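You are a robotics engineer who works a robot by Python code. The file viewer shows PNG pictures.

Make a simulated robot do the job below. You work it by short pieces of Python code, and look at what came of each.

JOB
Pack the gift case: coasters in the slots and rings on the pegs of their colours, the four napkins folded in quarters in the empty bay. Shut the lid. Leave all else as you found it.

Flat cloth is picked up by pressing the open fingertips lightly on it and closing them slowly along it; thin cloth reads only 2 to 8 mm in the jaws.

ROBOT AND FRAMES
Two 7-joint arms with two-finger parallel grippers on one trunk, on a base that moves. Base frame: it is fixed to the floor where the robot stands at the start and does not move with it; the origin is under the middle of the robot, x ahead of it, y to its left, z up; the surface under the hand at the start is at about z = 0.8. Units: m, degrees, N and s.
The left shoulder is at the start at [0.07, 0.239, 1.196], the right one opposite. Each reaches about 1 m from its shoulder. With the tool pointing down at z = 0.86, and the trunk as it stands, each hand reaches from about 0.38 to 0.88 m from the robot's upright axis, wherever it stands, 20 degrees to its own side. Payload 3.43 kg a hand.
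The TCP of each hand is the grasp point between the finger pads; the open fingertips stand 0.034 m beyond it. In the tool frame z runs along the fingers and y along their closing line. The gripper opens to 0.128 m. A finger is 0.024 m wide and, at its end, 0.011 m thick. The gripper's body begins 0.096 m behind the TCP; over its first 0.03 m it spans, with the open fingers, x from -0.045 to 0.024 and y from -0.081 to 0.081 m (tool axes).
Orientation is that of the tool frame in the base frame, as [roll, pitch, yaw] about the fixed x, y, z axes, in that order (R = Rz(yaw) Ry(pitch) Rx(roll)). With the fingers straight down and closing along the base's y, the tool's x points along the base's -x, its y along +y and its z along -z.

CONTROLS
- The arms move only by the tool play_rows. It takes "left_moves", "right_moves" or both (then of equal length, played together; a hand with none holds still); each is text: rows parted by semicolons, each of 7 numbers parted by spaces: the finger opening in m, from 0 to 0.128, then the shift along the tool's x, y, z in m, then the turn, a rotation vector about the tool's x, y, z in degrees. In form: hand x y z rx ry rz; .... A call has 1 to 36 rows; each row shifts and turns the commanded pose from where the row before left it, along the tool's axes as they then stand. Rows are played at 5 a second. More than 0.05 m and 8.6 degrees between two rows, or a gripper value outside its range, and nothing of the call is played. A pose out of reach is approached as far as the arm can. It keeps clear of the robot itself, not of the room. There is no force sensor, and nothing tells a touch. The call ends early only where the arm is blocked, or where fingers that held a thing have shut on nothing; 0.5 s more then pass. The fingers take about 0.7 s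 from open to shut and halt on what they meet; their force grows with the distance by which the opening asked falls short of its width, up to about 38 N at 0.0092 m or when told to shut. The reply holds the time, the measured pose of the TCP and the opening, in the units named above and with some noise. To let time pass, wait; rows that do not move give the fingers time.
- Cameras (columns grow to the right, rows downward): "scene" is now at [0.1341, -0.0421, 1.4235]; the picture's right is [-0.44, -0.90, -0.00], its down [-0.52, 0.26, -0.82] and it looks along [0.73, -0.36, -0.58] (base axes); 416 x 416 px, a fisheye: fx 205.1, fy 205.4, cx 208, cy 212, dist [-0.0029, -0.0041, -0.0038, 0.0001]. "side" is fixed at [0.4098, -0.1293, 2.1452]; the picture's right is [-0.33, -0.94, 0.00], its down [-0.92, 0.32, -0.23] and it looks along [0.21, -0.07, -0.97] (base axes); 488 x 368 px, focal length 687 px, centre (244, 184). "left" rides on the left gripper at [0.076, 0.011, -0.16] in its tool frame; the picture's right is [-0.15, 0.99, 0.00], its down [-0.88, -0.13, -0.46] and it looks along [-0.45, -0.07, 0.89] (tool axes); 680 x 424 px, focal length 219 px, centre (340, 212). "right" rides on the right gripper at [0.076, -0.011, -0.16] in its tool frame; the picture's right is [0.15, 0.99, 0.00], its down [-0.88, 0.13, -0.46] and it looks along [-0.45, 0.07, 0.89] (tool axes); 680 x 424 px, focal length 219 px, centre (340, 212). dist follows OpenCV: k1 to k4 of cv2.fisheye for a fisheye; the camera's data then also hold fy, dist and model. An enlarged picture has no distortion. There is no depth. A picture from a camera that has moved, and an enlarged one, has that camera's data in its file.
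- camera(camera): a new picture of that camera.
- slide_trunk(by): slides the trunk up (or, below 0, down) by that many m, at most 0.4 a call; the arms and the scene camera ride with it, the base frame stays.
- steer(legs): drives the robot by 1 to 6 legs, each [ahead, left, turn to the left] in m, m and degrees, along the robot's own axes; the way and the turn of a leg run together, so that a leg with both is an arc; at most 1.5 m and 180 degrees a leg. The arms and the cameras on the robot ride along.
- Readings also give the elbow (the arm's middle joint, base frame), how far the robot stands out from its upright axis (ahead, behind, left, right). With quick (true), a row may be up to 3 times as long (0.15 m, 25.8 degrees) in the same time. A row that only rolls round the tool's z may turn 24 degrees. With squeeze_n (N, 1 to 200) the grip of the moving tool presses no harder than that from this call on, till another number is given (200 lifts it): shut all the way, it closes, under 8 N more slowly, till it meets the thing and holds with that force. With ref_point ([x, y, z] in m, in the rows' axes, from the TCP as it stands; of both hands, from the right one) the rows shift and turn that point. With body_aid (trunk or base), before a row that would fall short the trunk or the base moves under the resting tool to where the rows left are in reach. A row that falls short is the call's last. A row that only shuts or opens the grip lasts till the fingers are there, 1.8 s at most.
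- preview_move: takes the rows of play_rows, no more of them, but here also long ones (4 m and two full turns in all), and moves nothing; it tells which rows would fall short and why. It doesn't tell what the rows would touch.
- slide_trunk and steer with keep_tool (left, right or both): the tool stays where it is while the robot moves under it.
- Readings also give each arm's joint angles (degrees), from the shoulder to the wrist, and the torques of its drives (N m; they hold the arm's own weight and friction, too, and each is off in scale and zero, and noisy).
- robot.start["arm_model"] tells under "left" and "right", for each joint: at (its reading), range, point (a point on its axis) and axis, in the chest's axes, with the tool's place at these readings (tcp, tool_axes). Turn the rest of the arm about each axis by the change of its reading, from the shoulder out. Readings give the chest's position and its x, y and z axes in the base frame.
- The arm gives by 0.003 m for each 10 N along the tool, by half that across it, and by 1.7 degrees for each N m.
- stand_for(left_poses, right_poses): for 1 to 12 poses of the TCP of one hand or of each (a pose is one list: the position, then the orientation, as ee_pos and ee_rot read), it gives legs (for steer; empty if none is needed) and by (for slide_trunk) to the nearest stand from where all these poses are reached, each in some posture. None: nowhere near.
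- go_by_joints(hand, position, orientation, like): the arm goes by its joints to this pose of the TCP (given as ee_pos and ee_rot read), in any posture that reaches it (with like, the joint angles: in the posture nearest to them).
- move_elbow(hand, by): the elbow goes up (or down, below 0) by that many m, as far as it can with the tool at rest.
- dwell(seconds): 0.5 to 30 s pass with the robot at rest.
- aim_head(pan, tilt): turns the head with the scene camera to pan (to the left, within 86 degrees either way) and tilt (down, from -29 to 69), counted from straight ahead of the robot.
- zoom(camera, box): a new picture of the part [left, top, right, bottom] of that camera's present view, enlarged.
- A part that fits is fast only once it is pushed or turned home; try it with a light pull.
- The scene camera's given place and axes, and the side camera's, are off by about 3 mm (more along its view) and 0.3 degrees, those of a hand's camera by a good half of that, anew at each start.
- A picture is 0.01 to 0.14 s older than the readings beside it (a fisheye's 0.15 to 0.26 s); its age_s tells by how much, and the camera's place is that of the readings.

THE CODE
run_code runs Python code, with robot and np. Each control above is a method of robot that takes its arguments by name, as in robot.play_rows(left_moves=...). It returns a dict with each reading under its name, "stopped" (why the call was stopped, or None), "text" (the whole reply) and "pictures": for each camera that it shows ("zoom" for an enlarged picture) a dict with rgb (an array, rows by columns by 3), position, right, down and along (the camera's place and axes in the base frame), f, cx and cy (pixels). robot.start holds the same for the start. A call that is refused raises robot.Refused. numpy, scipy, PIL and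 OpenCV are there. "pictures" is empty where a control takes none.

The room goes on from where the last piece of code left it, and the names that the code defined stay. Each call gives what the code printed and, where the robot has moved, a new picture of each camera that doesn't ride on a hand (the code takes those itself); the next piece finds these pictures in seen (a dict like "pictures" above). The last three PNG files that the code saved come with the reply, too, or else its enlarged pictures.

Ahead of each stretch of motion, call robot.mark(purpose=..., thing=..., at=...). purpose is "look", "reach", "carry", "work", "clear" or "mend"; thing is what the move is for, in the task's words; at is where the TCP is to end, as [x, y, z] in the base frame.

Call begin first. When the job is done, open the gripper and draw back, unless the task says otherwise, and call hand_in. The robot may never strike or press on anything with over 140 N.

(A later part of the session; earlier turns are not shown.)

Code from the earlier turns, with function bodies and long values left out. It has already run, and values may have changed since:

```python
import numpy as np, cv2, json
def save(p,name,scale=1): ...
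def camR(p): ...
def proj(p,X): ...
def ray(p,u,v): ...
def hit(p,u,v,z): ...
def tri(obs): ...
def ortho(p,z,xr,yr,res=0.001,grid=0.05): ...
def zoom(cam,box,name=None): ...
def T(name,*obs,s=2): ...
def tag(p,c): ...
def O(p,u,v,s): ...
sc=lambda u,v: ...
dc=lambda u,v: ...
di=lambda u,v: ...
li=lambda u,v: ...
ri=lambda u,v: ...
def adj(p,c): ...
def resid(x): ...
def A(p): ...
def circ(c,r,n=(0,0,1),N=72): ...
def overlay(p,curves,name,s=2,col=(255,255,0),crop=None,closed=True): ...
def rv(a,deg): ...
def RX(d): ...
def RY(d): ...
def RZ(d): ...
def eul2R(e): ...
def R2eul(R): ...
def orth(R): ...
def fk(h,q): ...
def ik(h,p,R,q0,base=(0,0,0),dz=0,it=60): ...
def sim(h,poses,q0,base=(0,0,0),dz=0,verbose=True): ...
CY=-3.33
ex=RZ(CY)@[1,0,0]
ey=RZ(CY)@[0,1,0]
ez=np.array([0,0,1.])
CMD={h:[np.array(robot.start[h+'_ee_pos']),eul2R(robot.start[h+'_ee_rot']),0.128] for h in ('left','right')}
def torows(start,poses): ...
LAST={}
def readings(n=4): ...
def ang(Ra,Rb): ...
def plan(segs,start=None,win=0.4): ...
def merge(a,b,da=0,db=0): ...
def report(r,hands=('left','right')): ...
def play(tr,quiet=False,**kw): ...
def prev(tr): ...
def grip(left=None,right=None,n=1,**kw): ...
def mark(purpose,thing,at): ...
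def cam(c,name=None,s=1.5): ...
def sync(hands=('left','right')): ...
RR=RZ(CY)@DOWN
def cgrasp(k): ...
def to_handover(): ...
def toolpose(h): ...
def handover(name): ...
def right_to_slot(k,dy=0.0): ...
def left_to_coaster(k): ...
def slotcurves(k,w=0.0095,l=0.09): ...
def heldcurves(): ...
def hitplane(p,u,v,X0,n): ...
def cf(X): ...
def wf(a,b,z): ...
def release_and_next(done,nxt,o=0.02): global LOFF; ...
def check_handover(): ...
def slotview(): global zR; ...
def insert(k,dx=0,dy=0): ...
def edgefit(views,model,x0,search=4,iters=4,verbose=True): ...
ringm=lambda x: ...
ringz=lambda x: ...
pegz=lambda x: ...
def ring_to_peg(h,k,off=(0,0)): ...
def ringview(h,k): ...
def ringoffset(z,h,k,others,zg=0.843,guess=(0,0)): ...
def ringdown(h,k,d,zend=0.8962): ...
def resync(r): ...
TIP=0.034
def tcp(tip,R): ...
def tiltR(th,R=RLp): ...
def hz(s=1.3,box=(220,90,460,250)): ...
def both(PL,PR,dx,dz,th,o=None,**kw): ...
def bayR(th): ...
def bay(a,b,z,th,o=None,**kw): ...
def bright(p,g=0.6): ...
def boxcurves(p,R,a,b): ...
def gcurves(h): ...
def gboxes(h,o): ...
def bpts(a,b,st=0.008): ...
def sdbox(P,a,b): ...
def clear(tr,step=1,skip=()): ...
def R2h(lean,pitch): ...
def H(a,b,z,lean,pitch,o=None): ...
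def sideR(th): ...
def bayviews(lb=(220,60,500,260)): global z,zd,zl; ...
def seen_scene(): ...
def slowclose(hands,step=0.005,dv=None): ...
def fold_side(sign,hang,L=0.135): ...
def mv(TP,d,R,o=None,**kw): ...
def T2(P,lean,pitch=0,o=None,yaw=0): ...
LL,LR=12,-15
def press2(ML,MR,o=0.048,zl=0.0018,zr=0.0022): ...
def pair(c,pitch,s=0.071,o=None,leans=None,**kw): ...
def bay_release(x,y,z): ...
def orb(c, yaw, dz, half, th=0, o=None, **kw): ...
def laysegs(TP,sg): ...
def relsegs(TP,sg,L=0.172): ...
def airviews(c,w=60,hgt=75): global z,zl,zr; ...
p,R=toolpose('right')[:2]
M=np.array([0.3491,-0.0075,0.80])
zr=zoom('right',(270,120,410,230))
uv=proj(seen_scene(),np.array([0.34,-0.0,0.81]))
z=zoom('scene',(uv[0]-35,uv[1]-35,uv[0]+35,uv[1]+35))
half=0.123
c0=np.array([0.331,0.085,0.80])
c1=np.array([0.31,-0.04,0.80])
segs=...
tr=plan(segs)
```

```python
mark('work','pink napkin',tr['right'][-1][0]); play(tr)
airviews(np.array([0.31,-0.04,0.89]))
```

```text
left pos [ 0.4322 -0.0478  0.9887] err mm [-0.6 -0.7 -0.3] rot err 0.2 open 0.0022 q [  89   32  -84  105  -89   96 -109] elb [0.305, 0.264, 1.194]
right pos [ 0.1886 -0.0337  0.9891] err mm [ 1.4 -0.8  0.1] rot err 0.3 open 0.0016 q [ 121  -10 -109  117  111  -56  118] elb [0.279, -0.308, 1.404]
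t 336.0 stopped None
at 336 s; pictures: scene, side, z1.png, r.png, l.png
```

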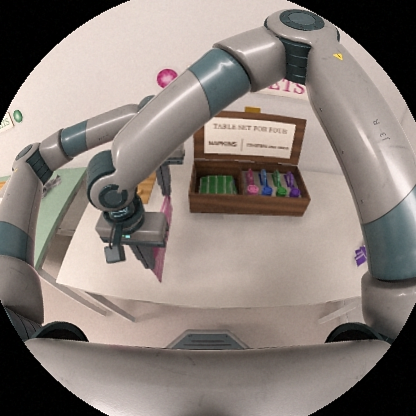

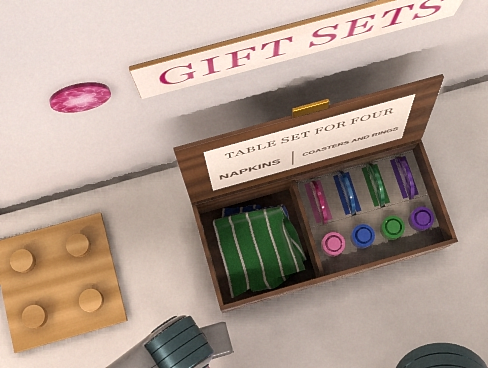

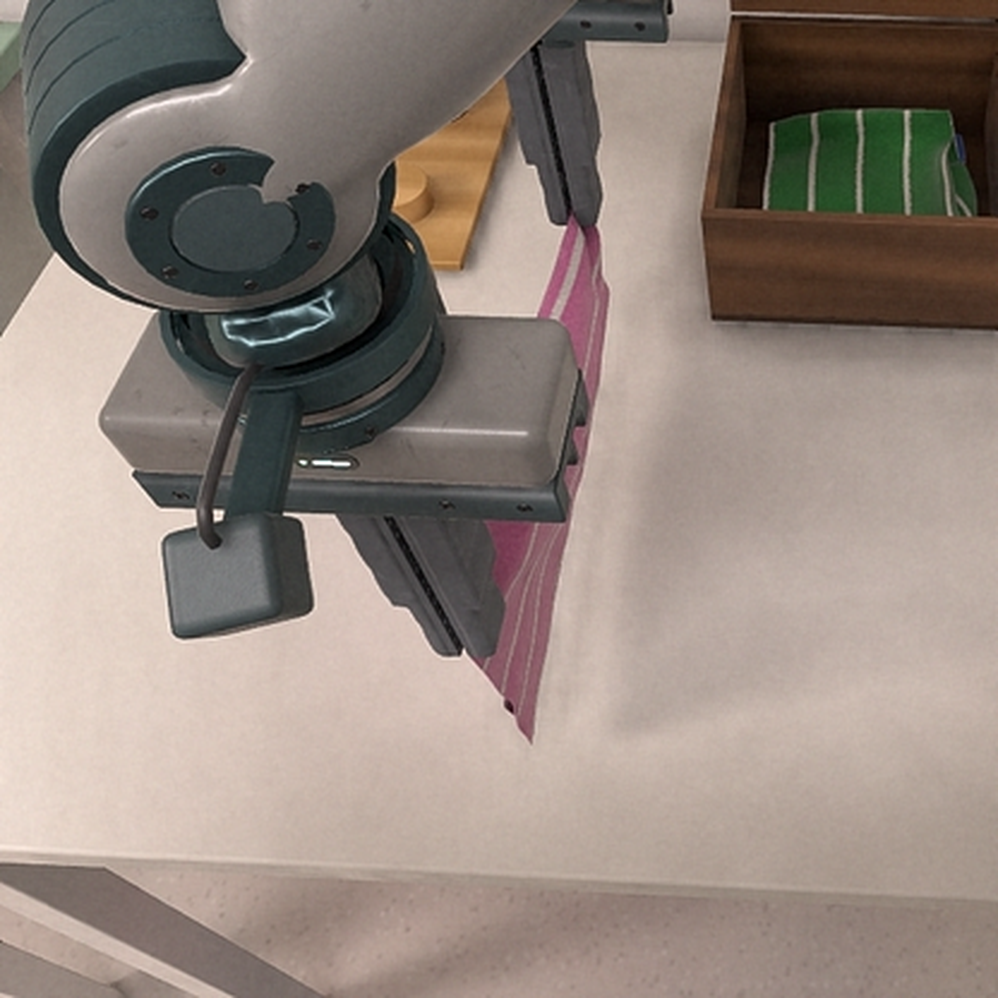

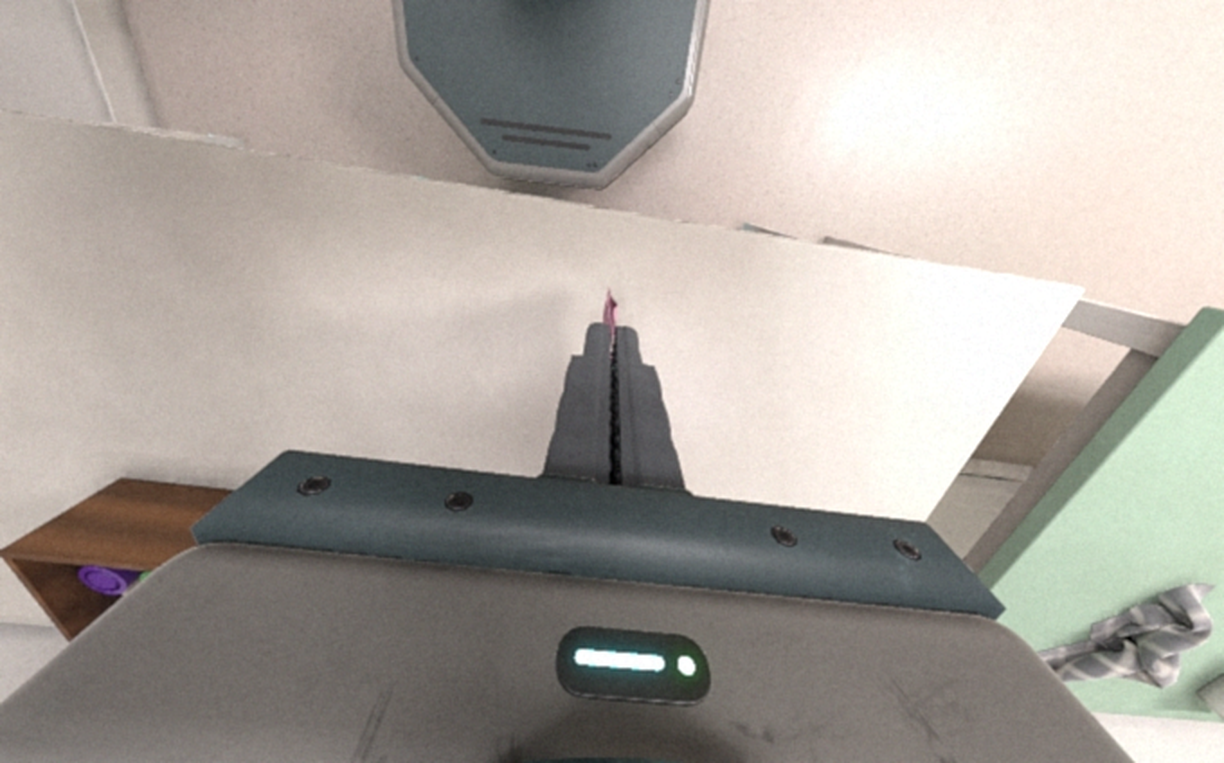

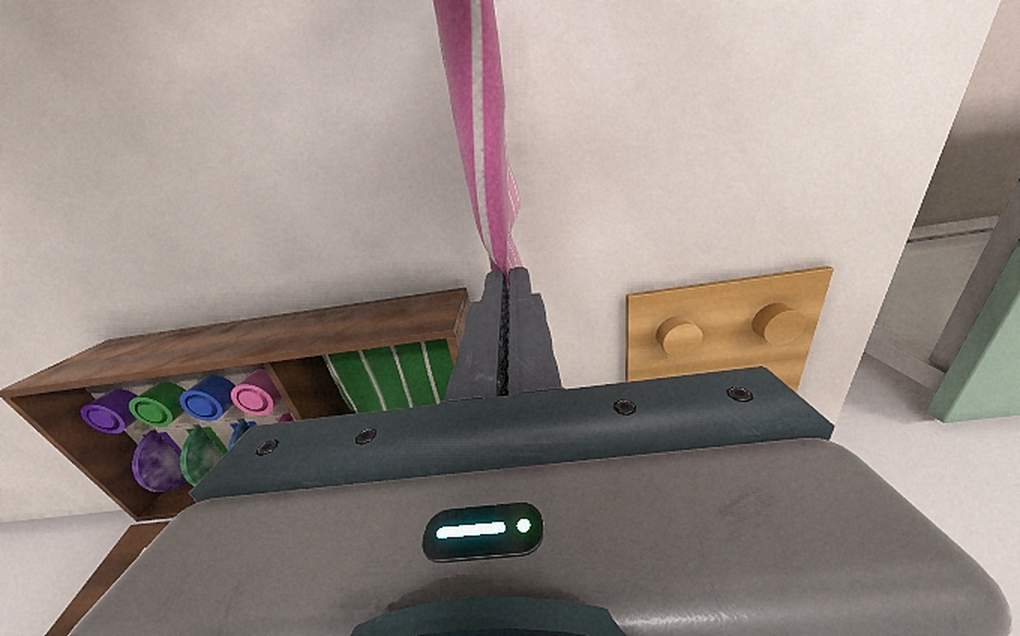

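```python
zr=zoom('right',(310,150,370,195)); save(zr,'r.png',1.6)
uv=proj(seen_scene(),np.array([0.19,-0.034,0.86])); z=zoom('scene',(uv[0]-16,uv[1]-22,uv[0]+16,uv[1]+10)); save(z,'z1.png',2.2)
zl=zoom('left',(270,40,400,200)); save(zl,'l.png',1.8)
```

```text
at 336 s; pictures: r.png, z1.png, l.png
```

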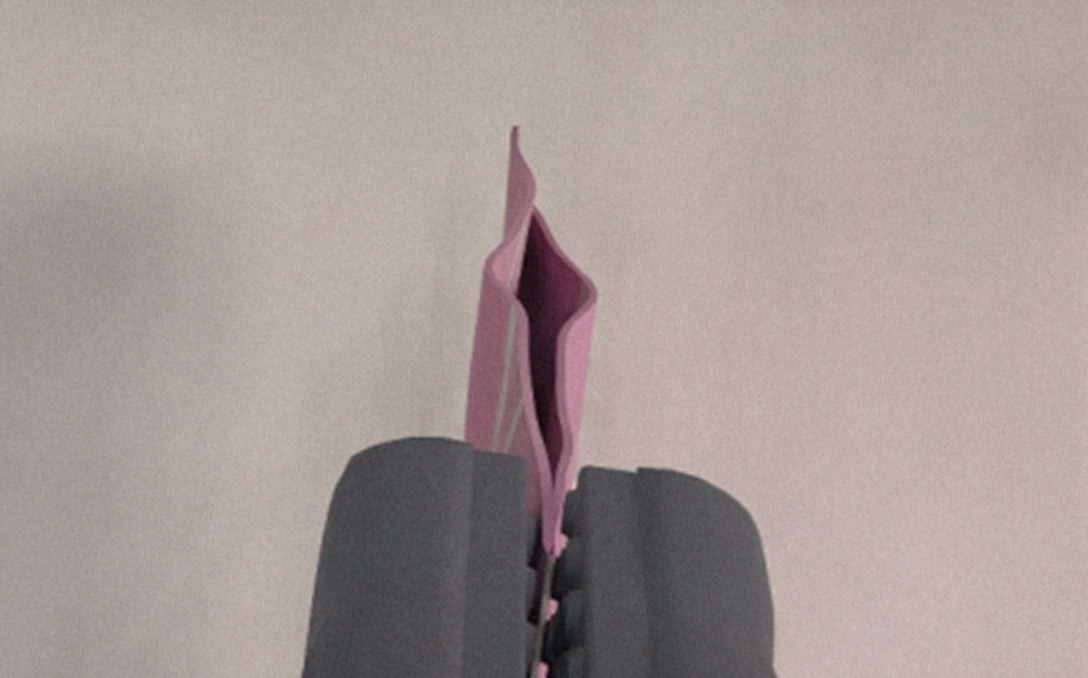

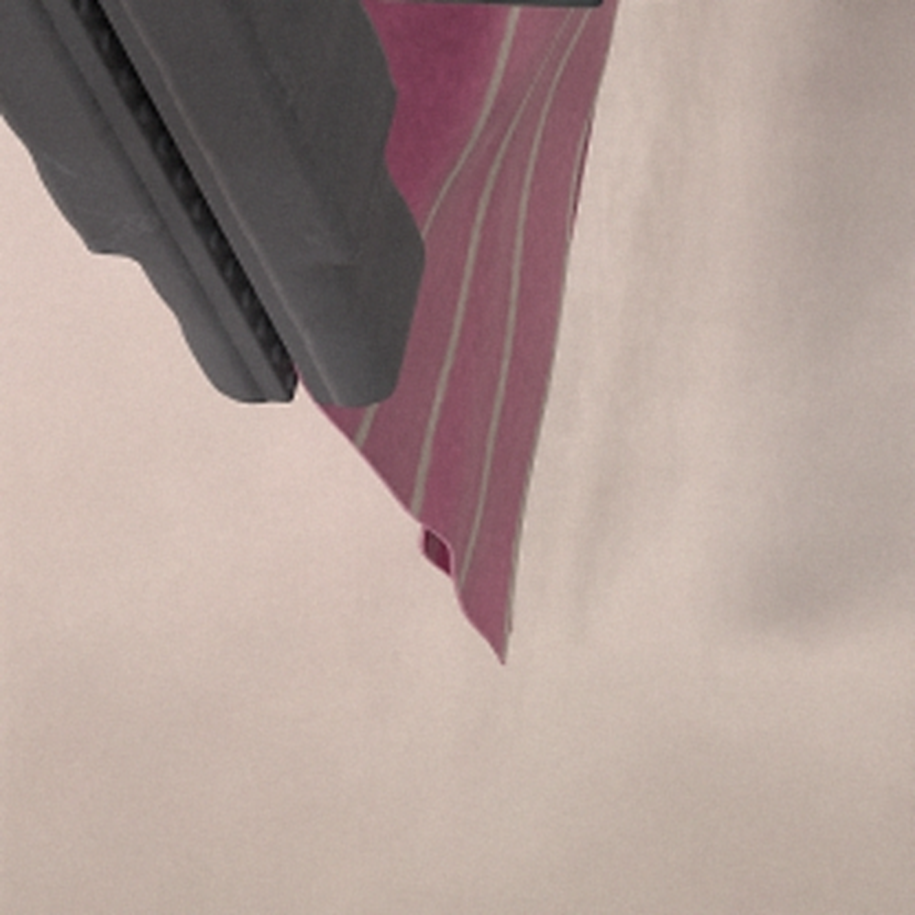

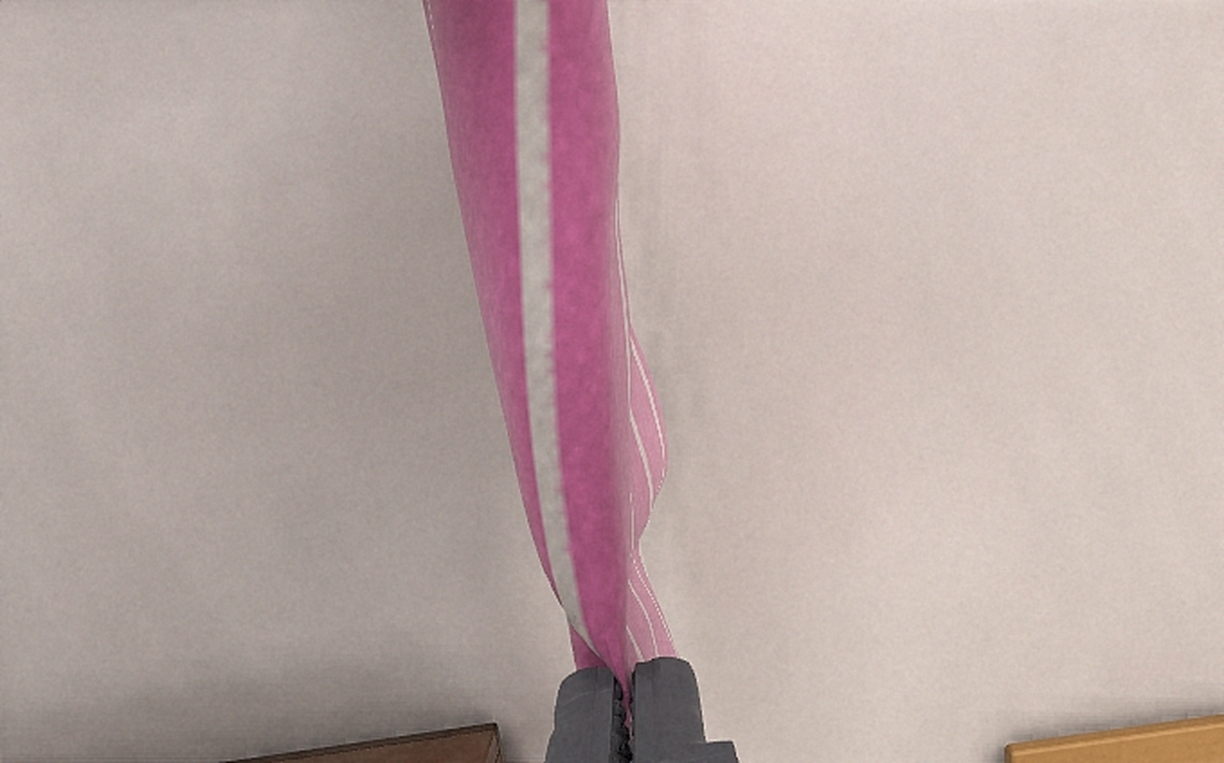

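```python
s=1.6;s1=2.2
for nm,a,b in [('van',(535,205),(452,575)),('C',(515,127),(503,663)),('kink+',(595,295),(423,555)),('kink-',(487,268),(450,547))]:
    print(nm,tri([(zr,a[0]/s,a[1]/s),(z,b[0]/s1,b[1]/s1)]))
uv=proj(seen_scene(),np.array([0.25,-0.036,0.83])); z2=zoom('scene',(uv[0]-25,uv[1]-30,uv[0]+25,uv[1]+30)); save(z2,'z1.png',2.4)
zl=zoom('left',(280,0,380,62)); save(zl,'l.png',1.5)
```

```text
van (array([ 0.18179354, -0.03518802,  0.87740836]), array([0.0001, 0.0001]))
C (array([ 0.18364852, -0.03619011,  0.83727244]), array([0.0012, 0.0012]))
kink+ (array([ 0.1898947 , -0.02846365,  0.86868607]), array([0.0015, 0.0015]))
kink- (array([ 0.18222711, -0.03825039,  0.89127347]), array([0.0013, 0.0013]))
at 336 s; pictures: z1.png, l.png
```

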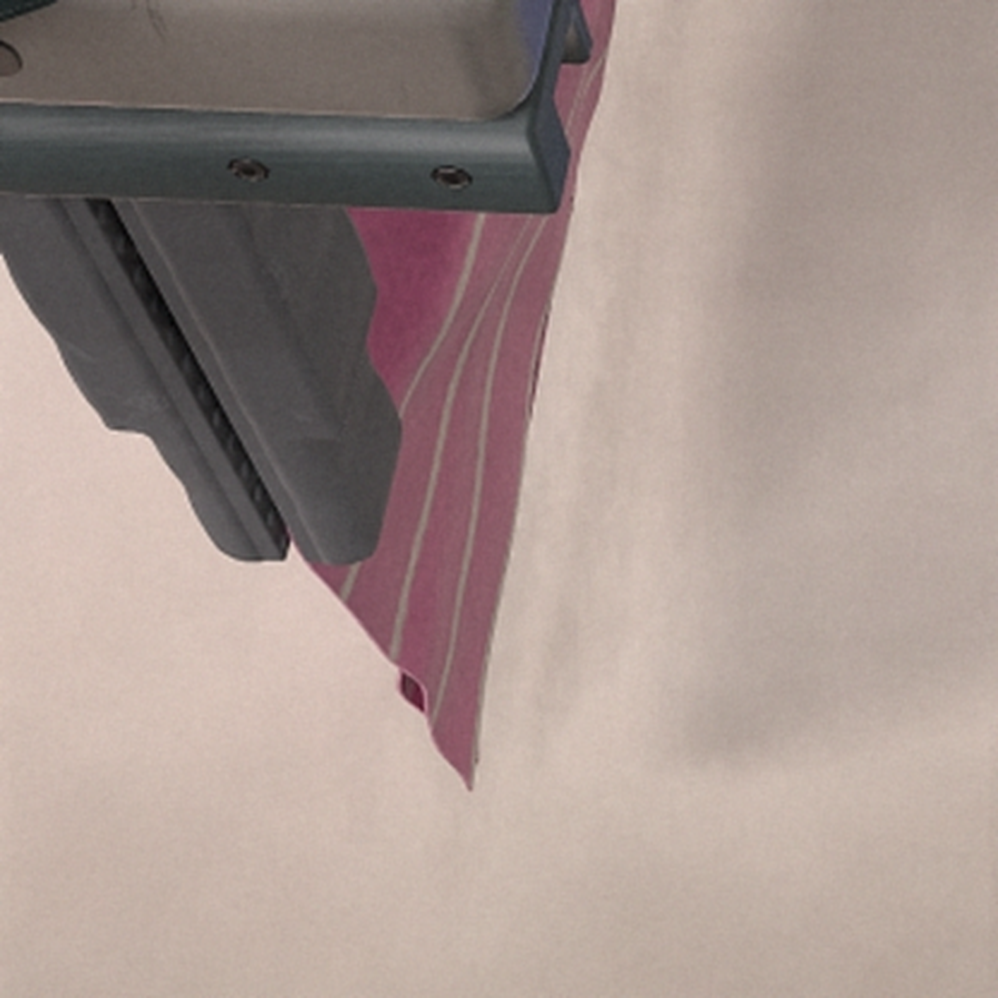

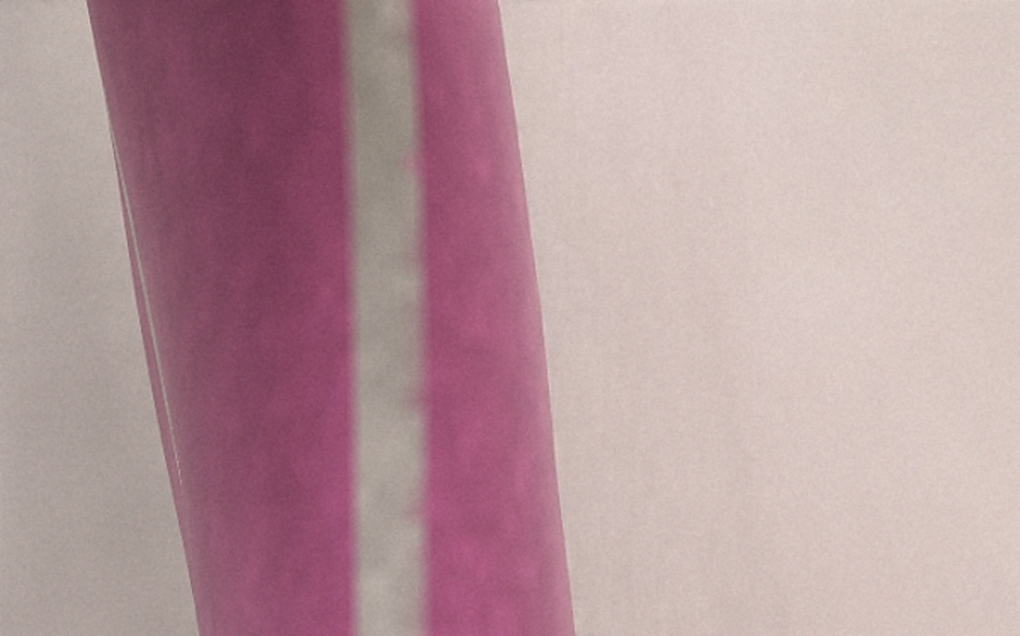

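```python
TP={h:np.array([*(CMD[h][0]+CMD[h][1][:,2]*TIP)[:2],0.80]) for h in ('left','right')}; print(TP)
sg=-1
tr=plan(laysegs(TP,sg)); prev(tr); clear(tr,skip=('table',))
tr2=plan(relsegs(TP,sg),start={h:tr[h][-1] for h in tr}); clear(tr2,skip=('table',))
```

```text
{'left': array([ 0.43279232, -0.04714467,  0.8       ]), 'right': array([ 0.18720768, -0.03285533,  0.8       ])}
16 rows; right hand would fall short: row 11, 12, 14 (row 11: joint 4 at its end (1 is at the shoulder); short by 0.008 m and 1.0 degrees; the last pose is in reach with the trunk moved by 0.05 m; with body_aid the robot looks for a place from which the rows are in reach)
clearance mm: [(('left', 'front'), 29, 'body', 15)]
clearance mm: [(('left', 'front'), 29, 'body', 0)]
at 336 s; pictures: scene, side
```

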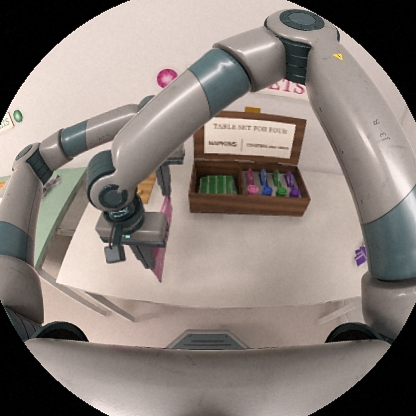

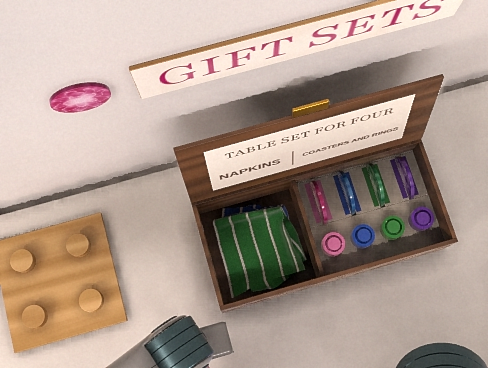

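```python
def laysegs2(TP,sg,k=1.0,dx=0.0):
    return [mv(TP,sg*0.018*ey+0.132*ez+dx*ex,sideR(sg*10*k),v=0.1),mv(TP,sg*0.085*ey+0.099*ez+dx*ex,sideR(sg*17*k),v=0.1),mv(TP,sg*0.132*ey+0.052*ez+dx*ex,sideR(sg*22*k),v=0.09),mv(TP,sg*0.172*ey+0.012*ez+dx*ex,sideR(sg*25*k),v=0.08)]
def relsegs2(TP,sg,k=1.0,dx=0.0,L=0.172):
    return [mv(TP,sg*(L+0.002)*ey+0.016*ez+dx*ex,sideR(sg*24*k),o=0.026,T=0.7),mv(TP,sg*(L+0.02)*ey+0.03*ez+dx*ex,sideR(sg*20*k),o=0.026,v=0.07),mv(TP,sg*(L+0.02)*ey+0.065*ez+dx*ex,sideR(sg*10*k),o=0.03,v=0.14)]
for k,dx in [(0.8,0.008),(0.7,0.008),(0.6,0.008)]:
    tr=plan(laysegs2(TP,sg,k,dx)+relsegs2(TP,sg,k,dx)); prev(tr); clear(tr,skip=('table',))
```

```text
22 rows; right hand would fall short: row 19 (row 19: joint 4 at its end (1 is at the shoulder); short by 0.011 m and 2.0 degrees; the last pose is in reach with the trunk moved by 0.05 m; with body_aid the robot looks for a place from which the rows are in reach)
clearance mm: [(('left', 'front'), 25, 'body', 14), (('left', 'floor'), 34, 'tip', 14), (('left', 'leftwall'), 34, 'tip', 5)]
22 rows; right hand would fall short: row 20 (row 20: joint 4 at its end (1 is at the shoulder); short by 0.018 m and 3.0 degrees; another posture of the arm reaches the last pose; with body_aid the robot looks for a place from which the rows are in reach)
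clearance mm: [(('left', 'front'), 28, 'body', 14), (('left', 'floor'), 34, 'tip', 16), (('left', 'leftwall'), 34, 'tip', 5)]
22 rows; every row is in reach
clearance mm: [(('left', 'front'), 31, 'body', 14), (('left', 'floor'), 34, 'tip', 15), (('left', 'leftwall'), 34, 'tip', 5)]
at 336 s; pictures: scene, side
```

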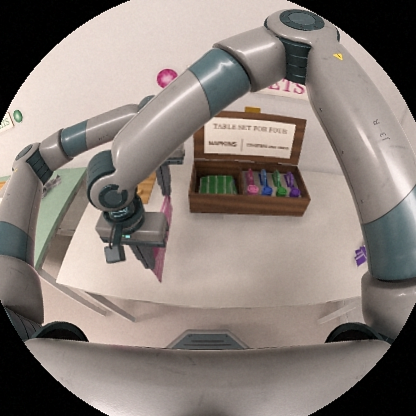

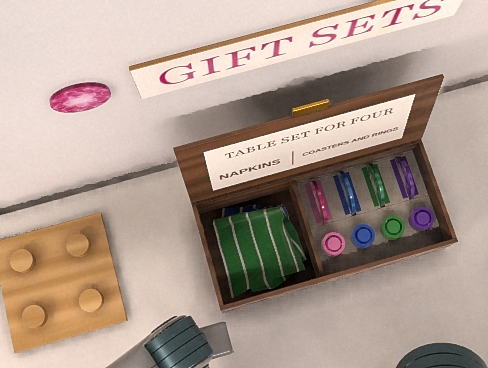

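```python
tr=plan(laysegs2(TP,sg,0.8,0.008)); prev(tr)
mark('work','pink napkin',tr['right'][-1][0]); play(tr)
c=np.array([0.32,-0.15,0.81]); uv=proj(seen_scene(),c); z=zoom('scene',(uv[0]-55,uv[1]-55,uv[0]+55,uv[1]+55)); save(z,'z1.png',2.2)
zl=cam('left','l.png',1.6); zr=cam('right','r.png',1.6)
```

```text
15 rows; every row is in reach
left pos [ 0.4293 -0.2314  0.8435] err mm [-0.8 -0.5 -0.4] rot err 0.2 open 0.0022 q [  84   -3 -102   78  -98   97 -101] elb [0.344, 0.01, 1.144]
right pos [ 0.1857 -0.2177  0.8437] err mm [ 1.2 -1.1 -0.2] rot err 0.3 open 0.0019 q [  97   24 -128  144   48  -50  135] elb [0.317, -0.562, 1.223]
t 340.6 stopped None
at 341 s; pictures: scene, side, z1.png, l.png, r.png
```

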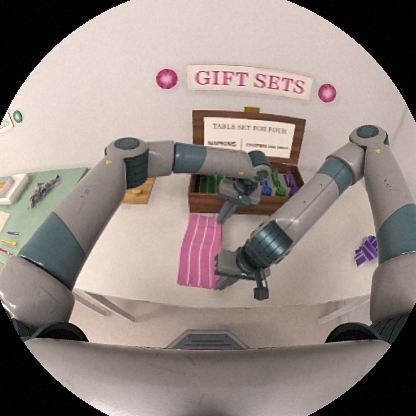

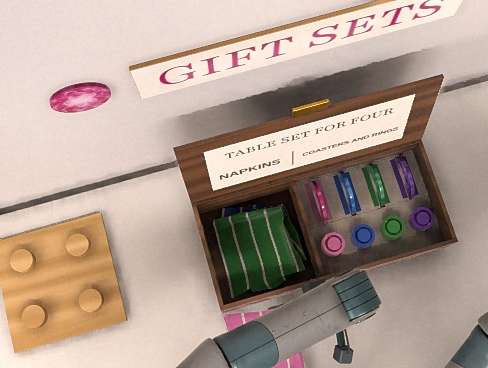

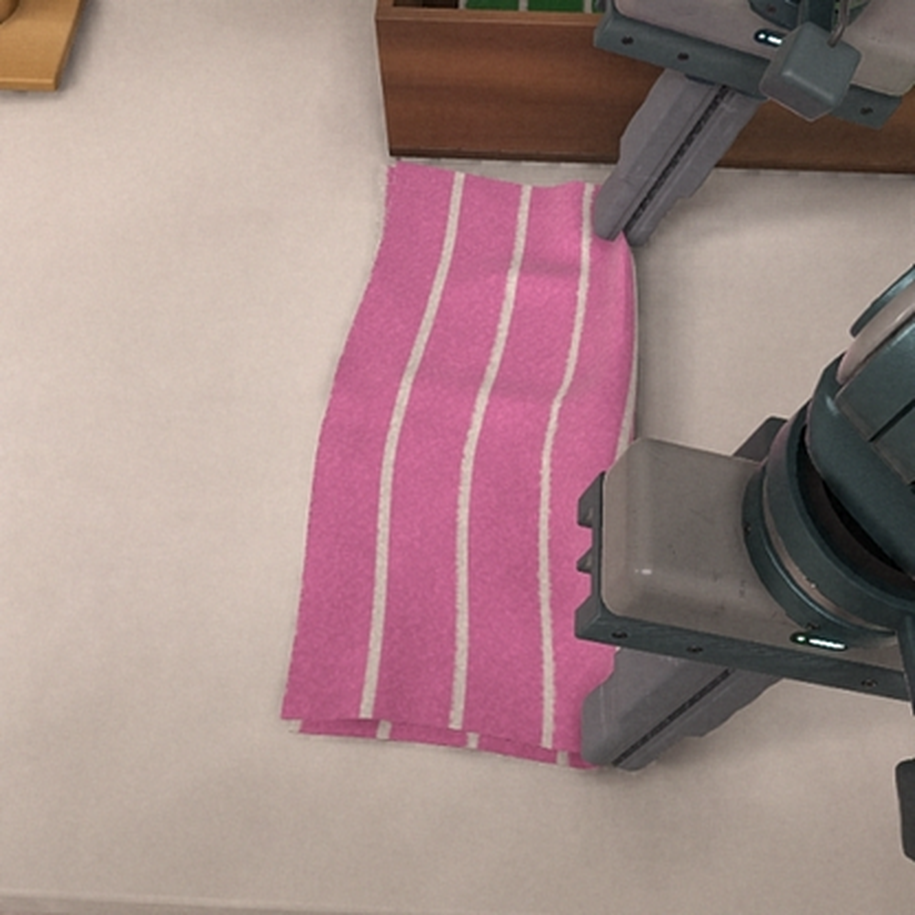

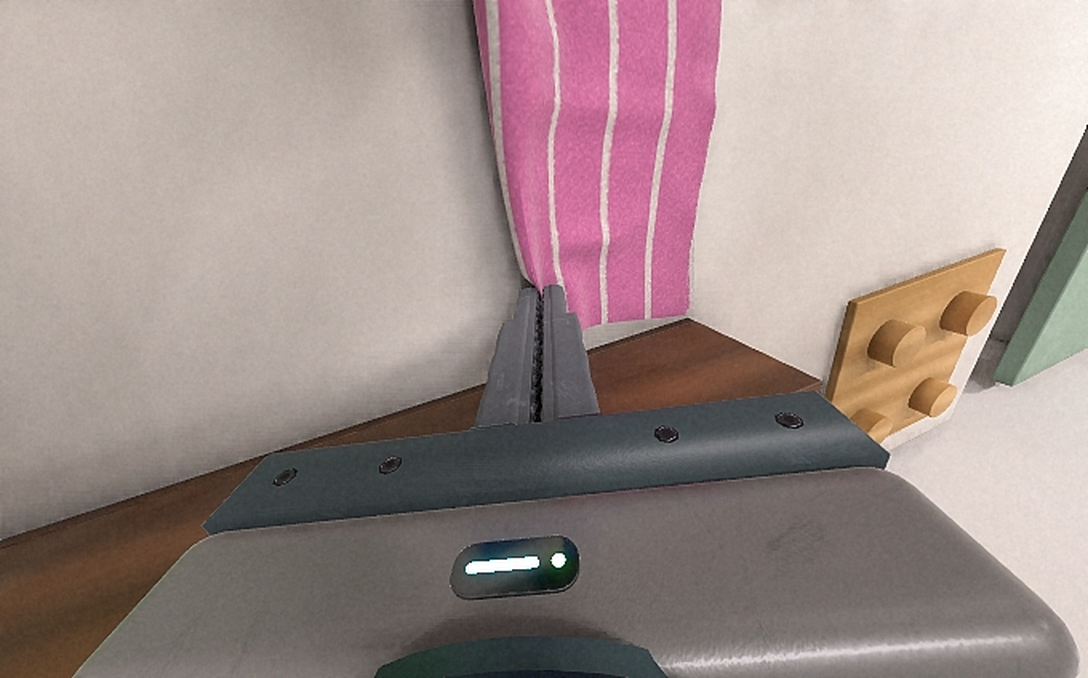

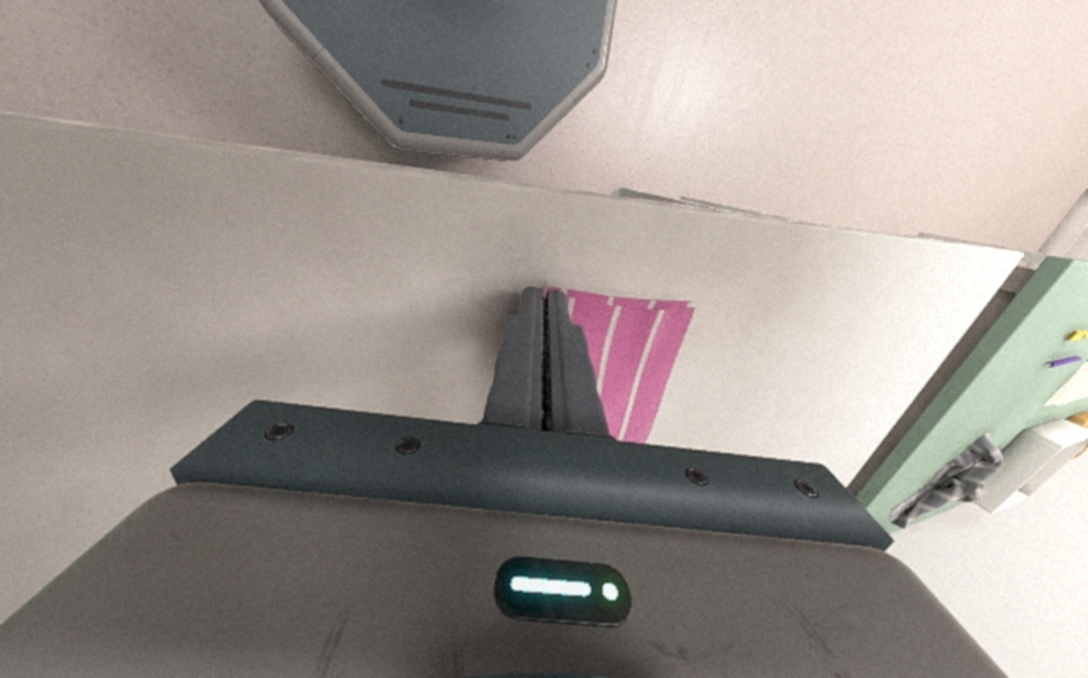

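```python
for nm,a in [('nearL',(281,718)),('farL',(390,162)),('near1',(367,717)),('far1',(460,173)),('near3',(548,745)),('far3',(587,183))]:
    print(nm,hit(z,a[0]/2.2,a[1]/2.2,0.804))
dx=0.008;L=0.172
rel=[mv(TP,sg*(L+0.002)*ey+0.016*ez+dx*ex,sideR(sg*18),o=0.026,T=0.7),mv(TP,sg*(L+0.02)*ey+0.03*ez+dx*ex,sideR(sg*11),o=0.026,v=0.07),mv(TP,sg*(L+0.016)*ey+0.07*ez+dx*ex,sideR(sg*3),o=0.03,v=0.14)]
cm=np.array([0.322,-0.158,0.80])
def Rl(yaw,lean):  # lean about the tool's closing line
    return RZ(yaw-90-CY)@R2h(lean,0)
def orb2(c,yaw,dz,half,ll,lr,o,**kw):
    u=RZ(yaw)@[1,0,0]; A_,B_=Rl(yaw,ll),Rl(yaw,lr)
    return dict(left=(tcp(c+half*u+dz*ez,A_),A_,o),right=(tcp(c-half*u+dz*ez,B_),B_,o),**kw)
print(ang(Rl(CY,0),RR))
segs=rel+[orb2(cm+[-0.004,-0.045,0],25,0.095,0.10,2,-3,0.04),orb2(cm+[0,-0.02,0],58,0.085,0.065,8,-10,0.046),pair(cm+0.05*ez,0,o=0.049,v=0.15)]
tr=plan(segs); prev(tr); clear(tr,skip=('table',))
```

```text
nearL [ 0.19649044 -0.07822062  0.804     ]
farL [ 0.47327132 -0.10713219  0.804     ]
near1 [ 0.19654661 -0.1113294   0.804     ]
far1 [ 0.46583665 -0.14225913  0.804     ]
near3 [ 0.18522282 -0.18088208  0.804     ]
far3 [ 0.45883152 -0.20515603  0.804     ]
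1.3505945632927494e-14
20 rows; every row is in reach
clearance mm: [('hands', 19, 'cam/block', 19), (('left', 'front'), 25, 'body', 0), (('left', 'floor'), 34, 'tip', 1)]
at 341 s; pictures: scene, side
```

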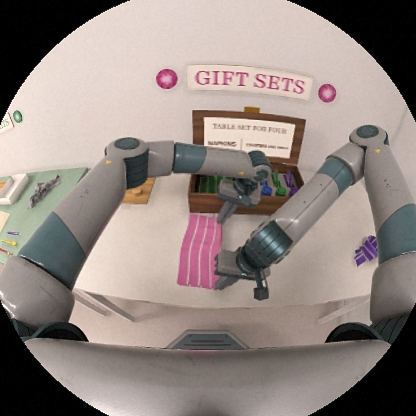

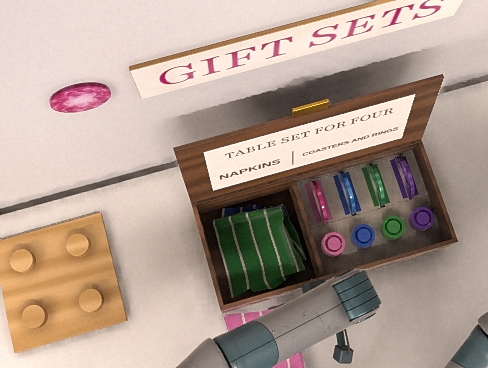

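```python
cm=np.array([0.327,-0.157,0.80])
segs=rel+[orb2(cm+[-0.008,-0.045,0],25,0.095,0.10,2,-3,0.04),orb2(cm+[-0.002,-0.02,0],58,0.085,0.065,8,-10,0.046),pair(cm+0.05*ez,0,o=0.049,v=0.15)]
tr=plan(segs); prev(tr)
mark('reach','pink napkin',tr['right'][-1][0]); play(tr)
zl=zoom('left',(190,60,490,250)); zr=zoom('right',(190,60,490,250))
uv=proj(seen_scene(),cm); z=zoom('scene',(uv[0]-55,uv[1]-55,uv[0]+55,uv[1]+55))
xr=(0.16,0.5); yr=(-0.27,-0.05)
ims=[ortho(p,0.803,xr,yr,0.0005,grid=0.02) for p in (zl,zr,z)]
save(np.hstack(ims),'o.png'); save(z,'z1.png',2.2)
```

```text
20 rows; every row is in reach
left pos [ 0.3286 -0.1142  0.8827] err mm [-0.9  0.3 -0.6] rot err 0.2 open 0.0499 q [  77   33  -87  122 -101   80   -4] elb [0.291, 0.271, 1.11]
right pos [ 0.3252 -0.2008  0.8825] err mm [ 0.8  0.4 -0.3] rot err 0.2 open 0.0486 q [ 106   22 -125  122   85  -43   11] elb [0.312, -0.55, 1.291]
t 345.9 stopped None
at 346 s; pictures: scene, side, o.png, z1.png
```

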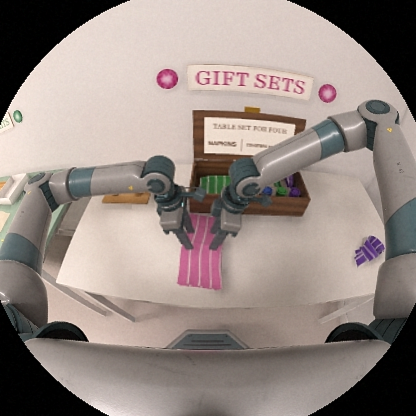

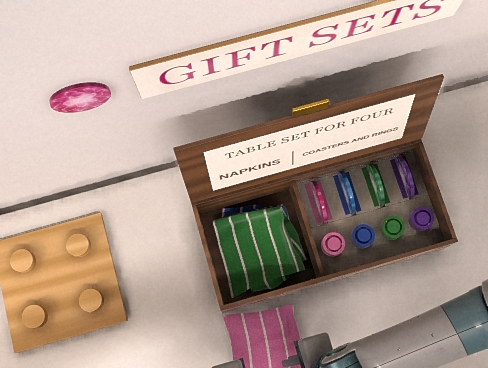

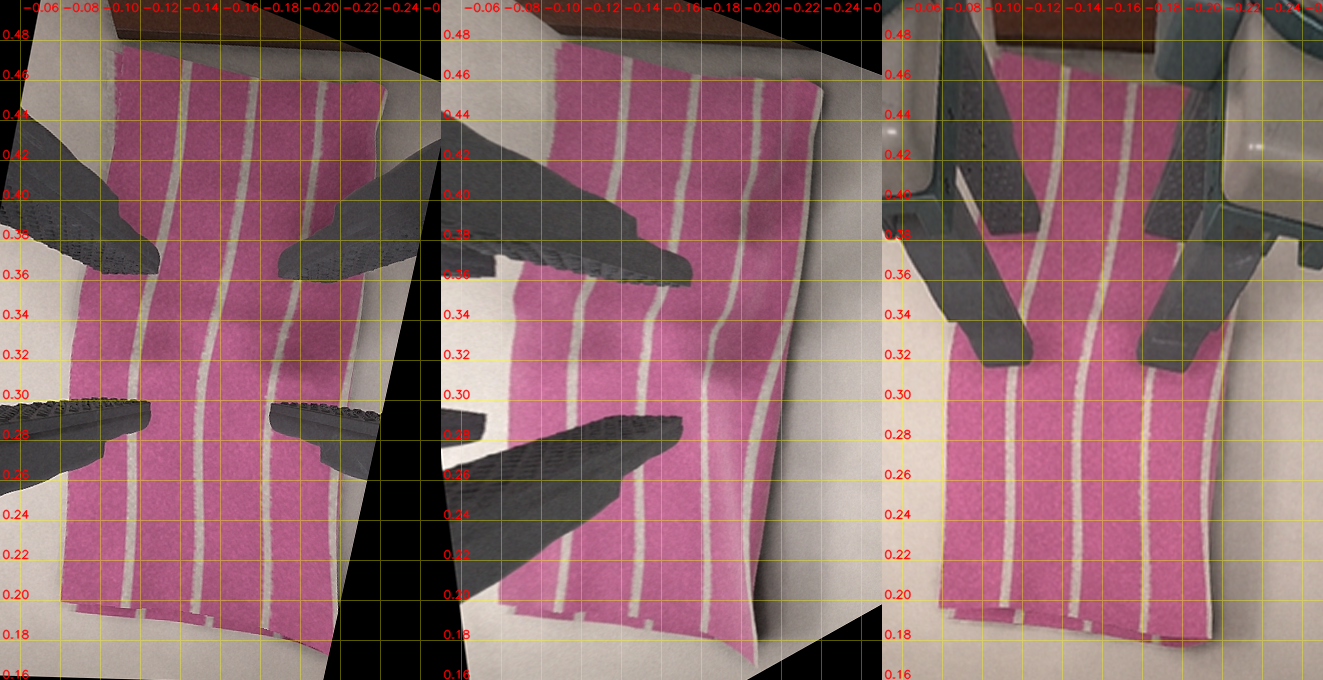

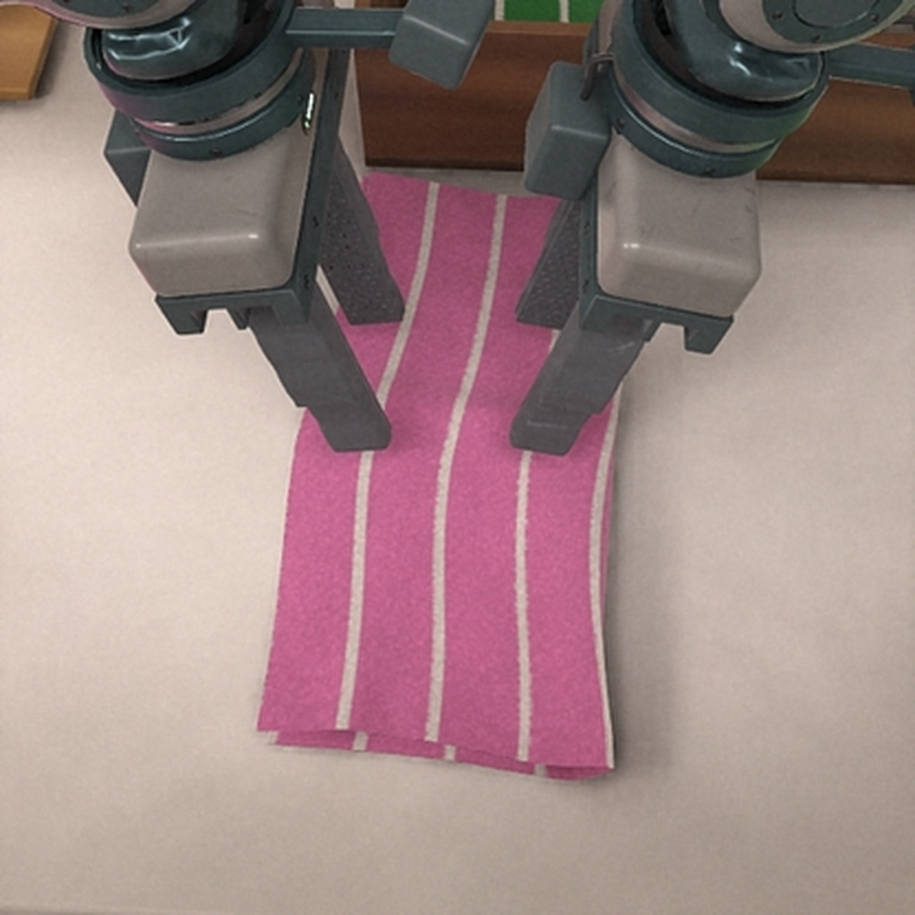

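```python
ML=np.array([0.3352,-0.1205,0.80]); MR=np.array([0.3232,-0.1905,0.80]); yw=-6
def press3(ML,MR,yw,o=0.049,zl=0.0026,zr=0.0028,go=True):
    tr=plan([dict(left=T2(ML+[0,0,0.02],LL,0,o,yaw=yw),right=T2(MR+[0,0,0.02],LR,0,o,yaw=yw),v=0.1),dict(left=T2(ML+[0,0,zl],LL,0,o,yaw=yw),right=T2(MR+[0,0,zr],LR,0,o,yaw=yw),v=0.04)])
    prev(tr); clear(tr,skip=('table',))
    if go: play(tr)
mark('work','pink napkin',tcp(MR,R2h(LR,0))); press3(ML,MR,yw)
slowclose(['left','right'],step=0.006)
hz()
uv=proj(seen_scene(),cm); z=zoom('scene',(uv[0]-50,uv[1]-50,uv[0]+50,uv[1]+50)); save(z,'z1.png',2.2)
```

```text
6 rows; every row is in reach
clearance mm: [('hands', 19, 'cam/block', 5)]
left pos [ 0.3364 -0.1149  0.8378] err mm [ 0.1 -1.4  1.9] rot err 0.3 open 0.049 q [  73   32  -90  118 -104   78  -13] elb [0.288, 0.266, 1.086]
right pos [ 0.3221 -0.1997  0.8373] err mm [ 0.3 -0.5  1.7] rot err 0.1 open 0.0486 q [ 100   21 -126  122   74  -44   23] elb [0.321, -0.543, 1.252]
t 348.1 stopped None
left pos [ 0.3367 -0.115   0.8379] err mm [ 0.4 -1.5  2. ] rot err 0.3 open 0.0026 q [  73   32  -90  118 -104   77  -14] elb [0.287, 0.267, 1.085]
right pos [ 0.3219 -0.1993  0.8374] err mm [ 0.1 -0.1  1.8] rot err 0.3 open 0.0083 q [ 100   21 -126  122   74  -44   23] elb [0.321, -0.543, 1.252]
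t 354.8 stopped None
at 356 s; pictures: scene, side, hz.png, z1.png
```

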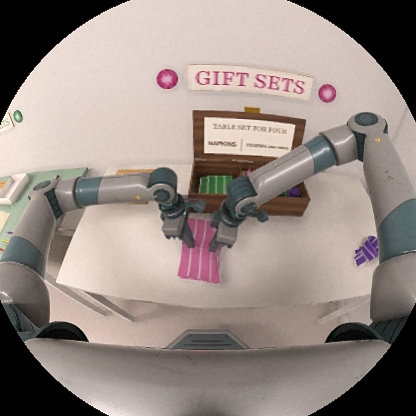

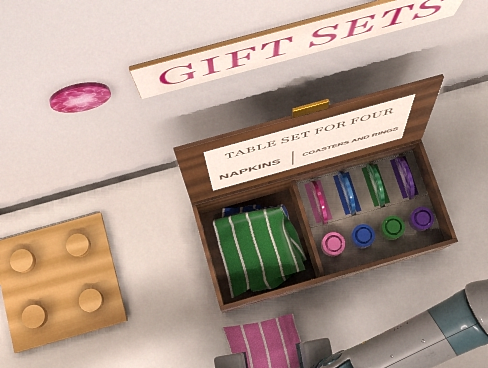

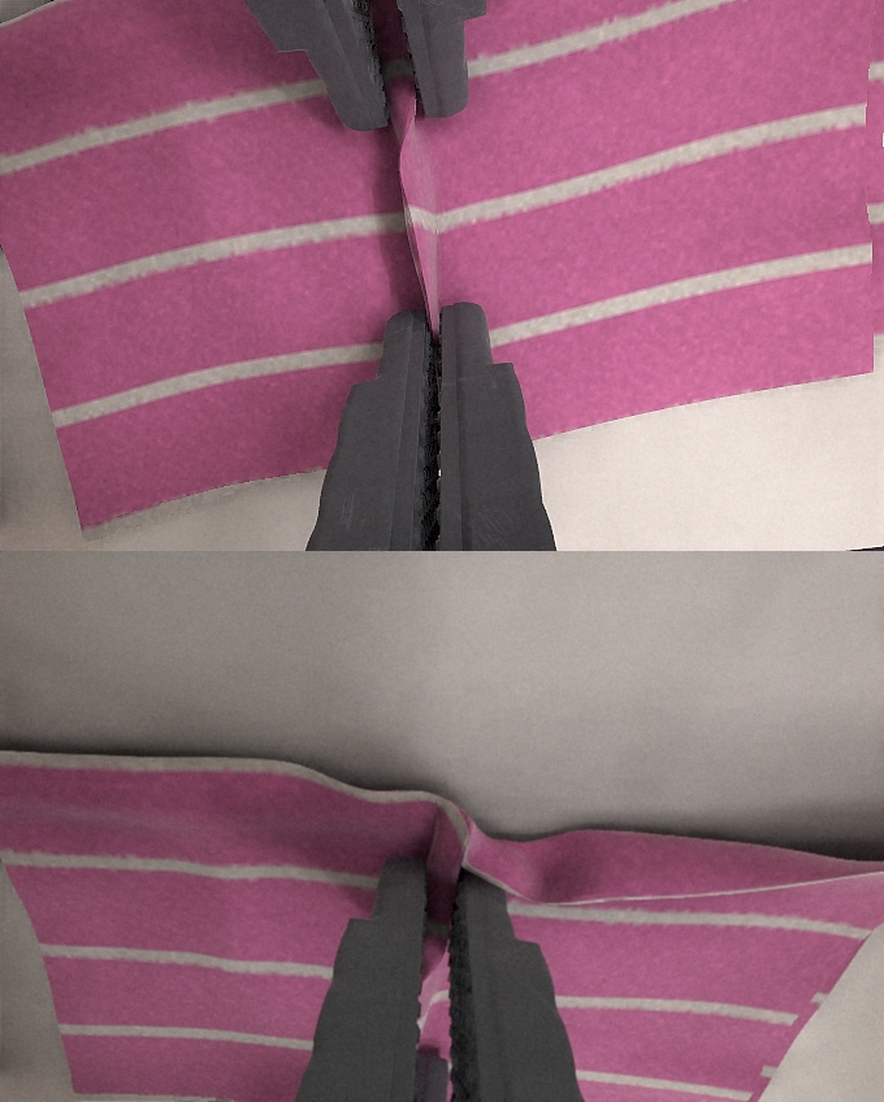

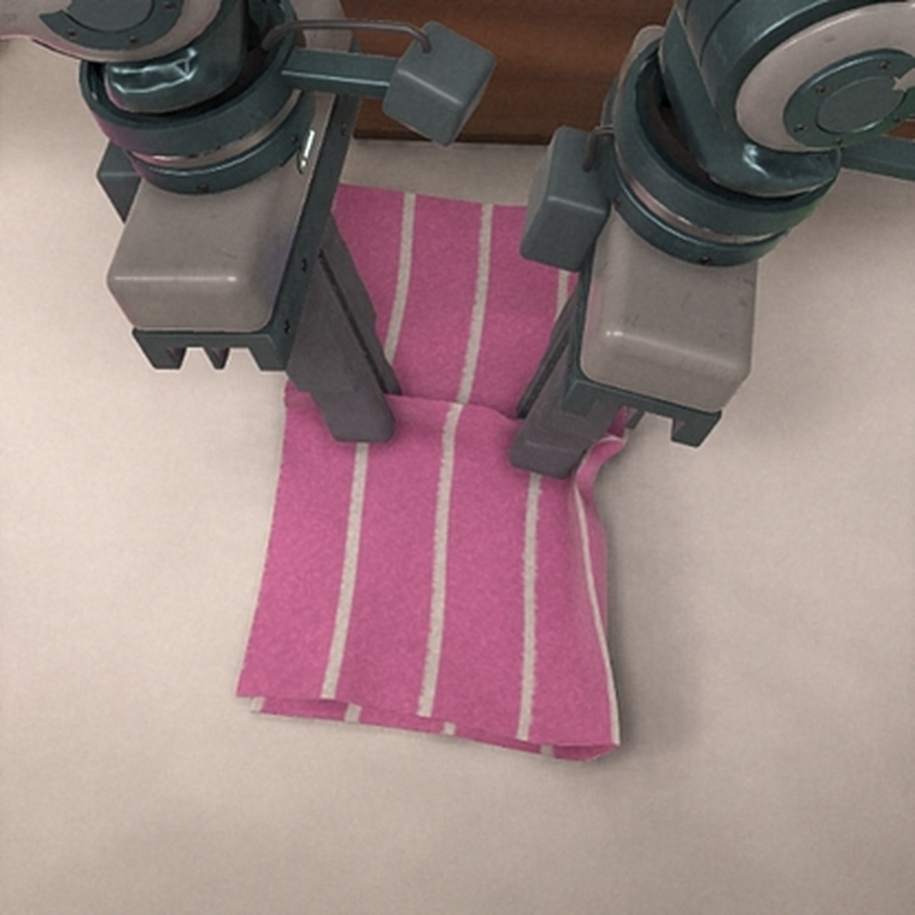

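```python
tr=plan([dict(left=T2(ML+[0,0,0.06],LL,0,0.0,yaw=-5),right=T2(MR+[0.001,-0.001,0.06],LR,0,0.0,yaw=-5),v=0.07)])
mark('carry','pink napkin',tr['right'][-1][0]); play(tr)
hz(box=(190,60,490,250))
uv=proj(seen_scene(),cm); z=zoom('scene',(uv[0]-50,uv[1]-50,uv[0]+50,uv[1]+50)); save(z,'z1.png',2.2)
zd=zoom('side',(200,290,320,368)); save(zd,'z2.png',1.8)
```

```text
left pos [ 0.3358 -0.1148  0.8926] err mm [-0.4 -1.3 -0.7] rot err 0.4 open 0.0026 q [ 77  32 -86 120 -98  81 -11] elb [0.295, 0.267, 1.117]
right pos [ 0.3234 -0.2006  0.8929] err mm [ 0.5 -0.4  0.1] rot err 0.3 open 0.0074 q [ 107   22 -124  124   82  -45   19] elb [0.31, -0.551, 1.297]
t 357.9 stopped None
at 358 s; pictures: scene, side, hz.png, z1.png, z2.png
```

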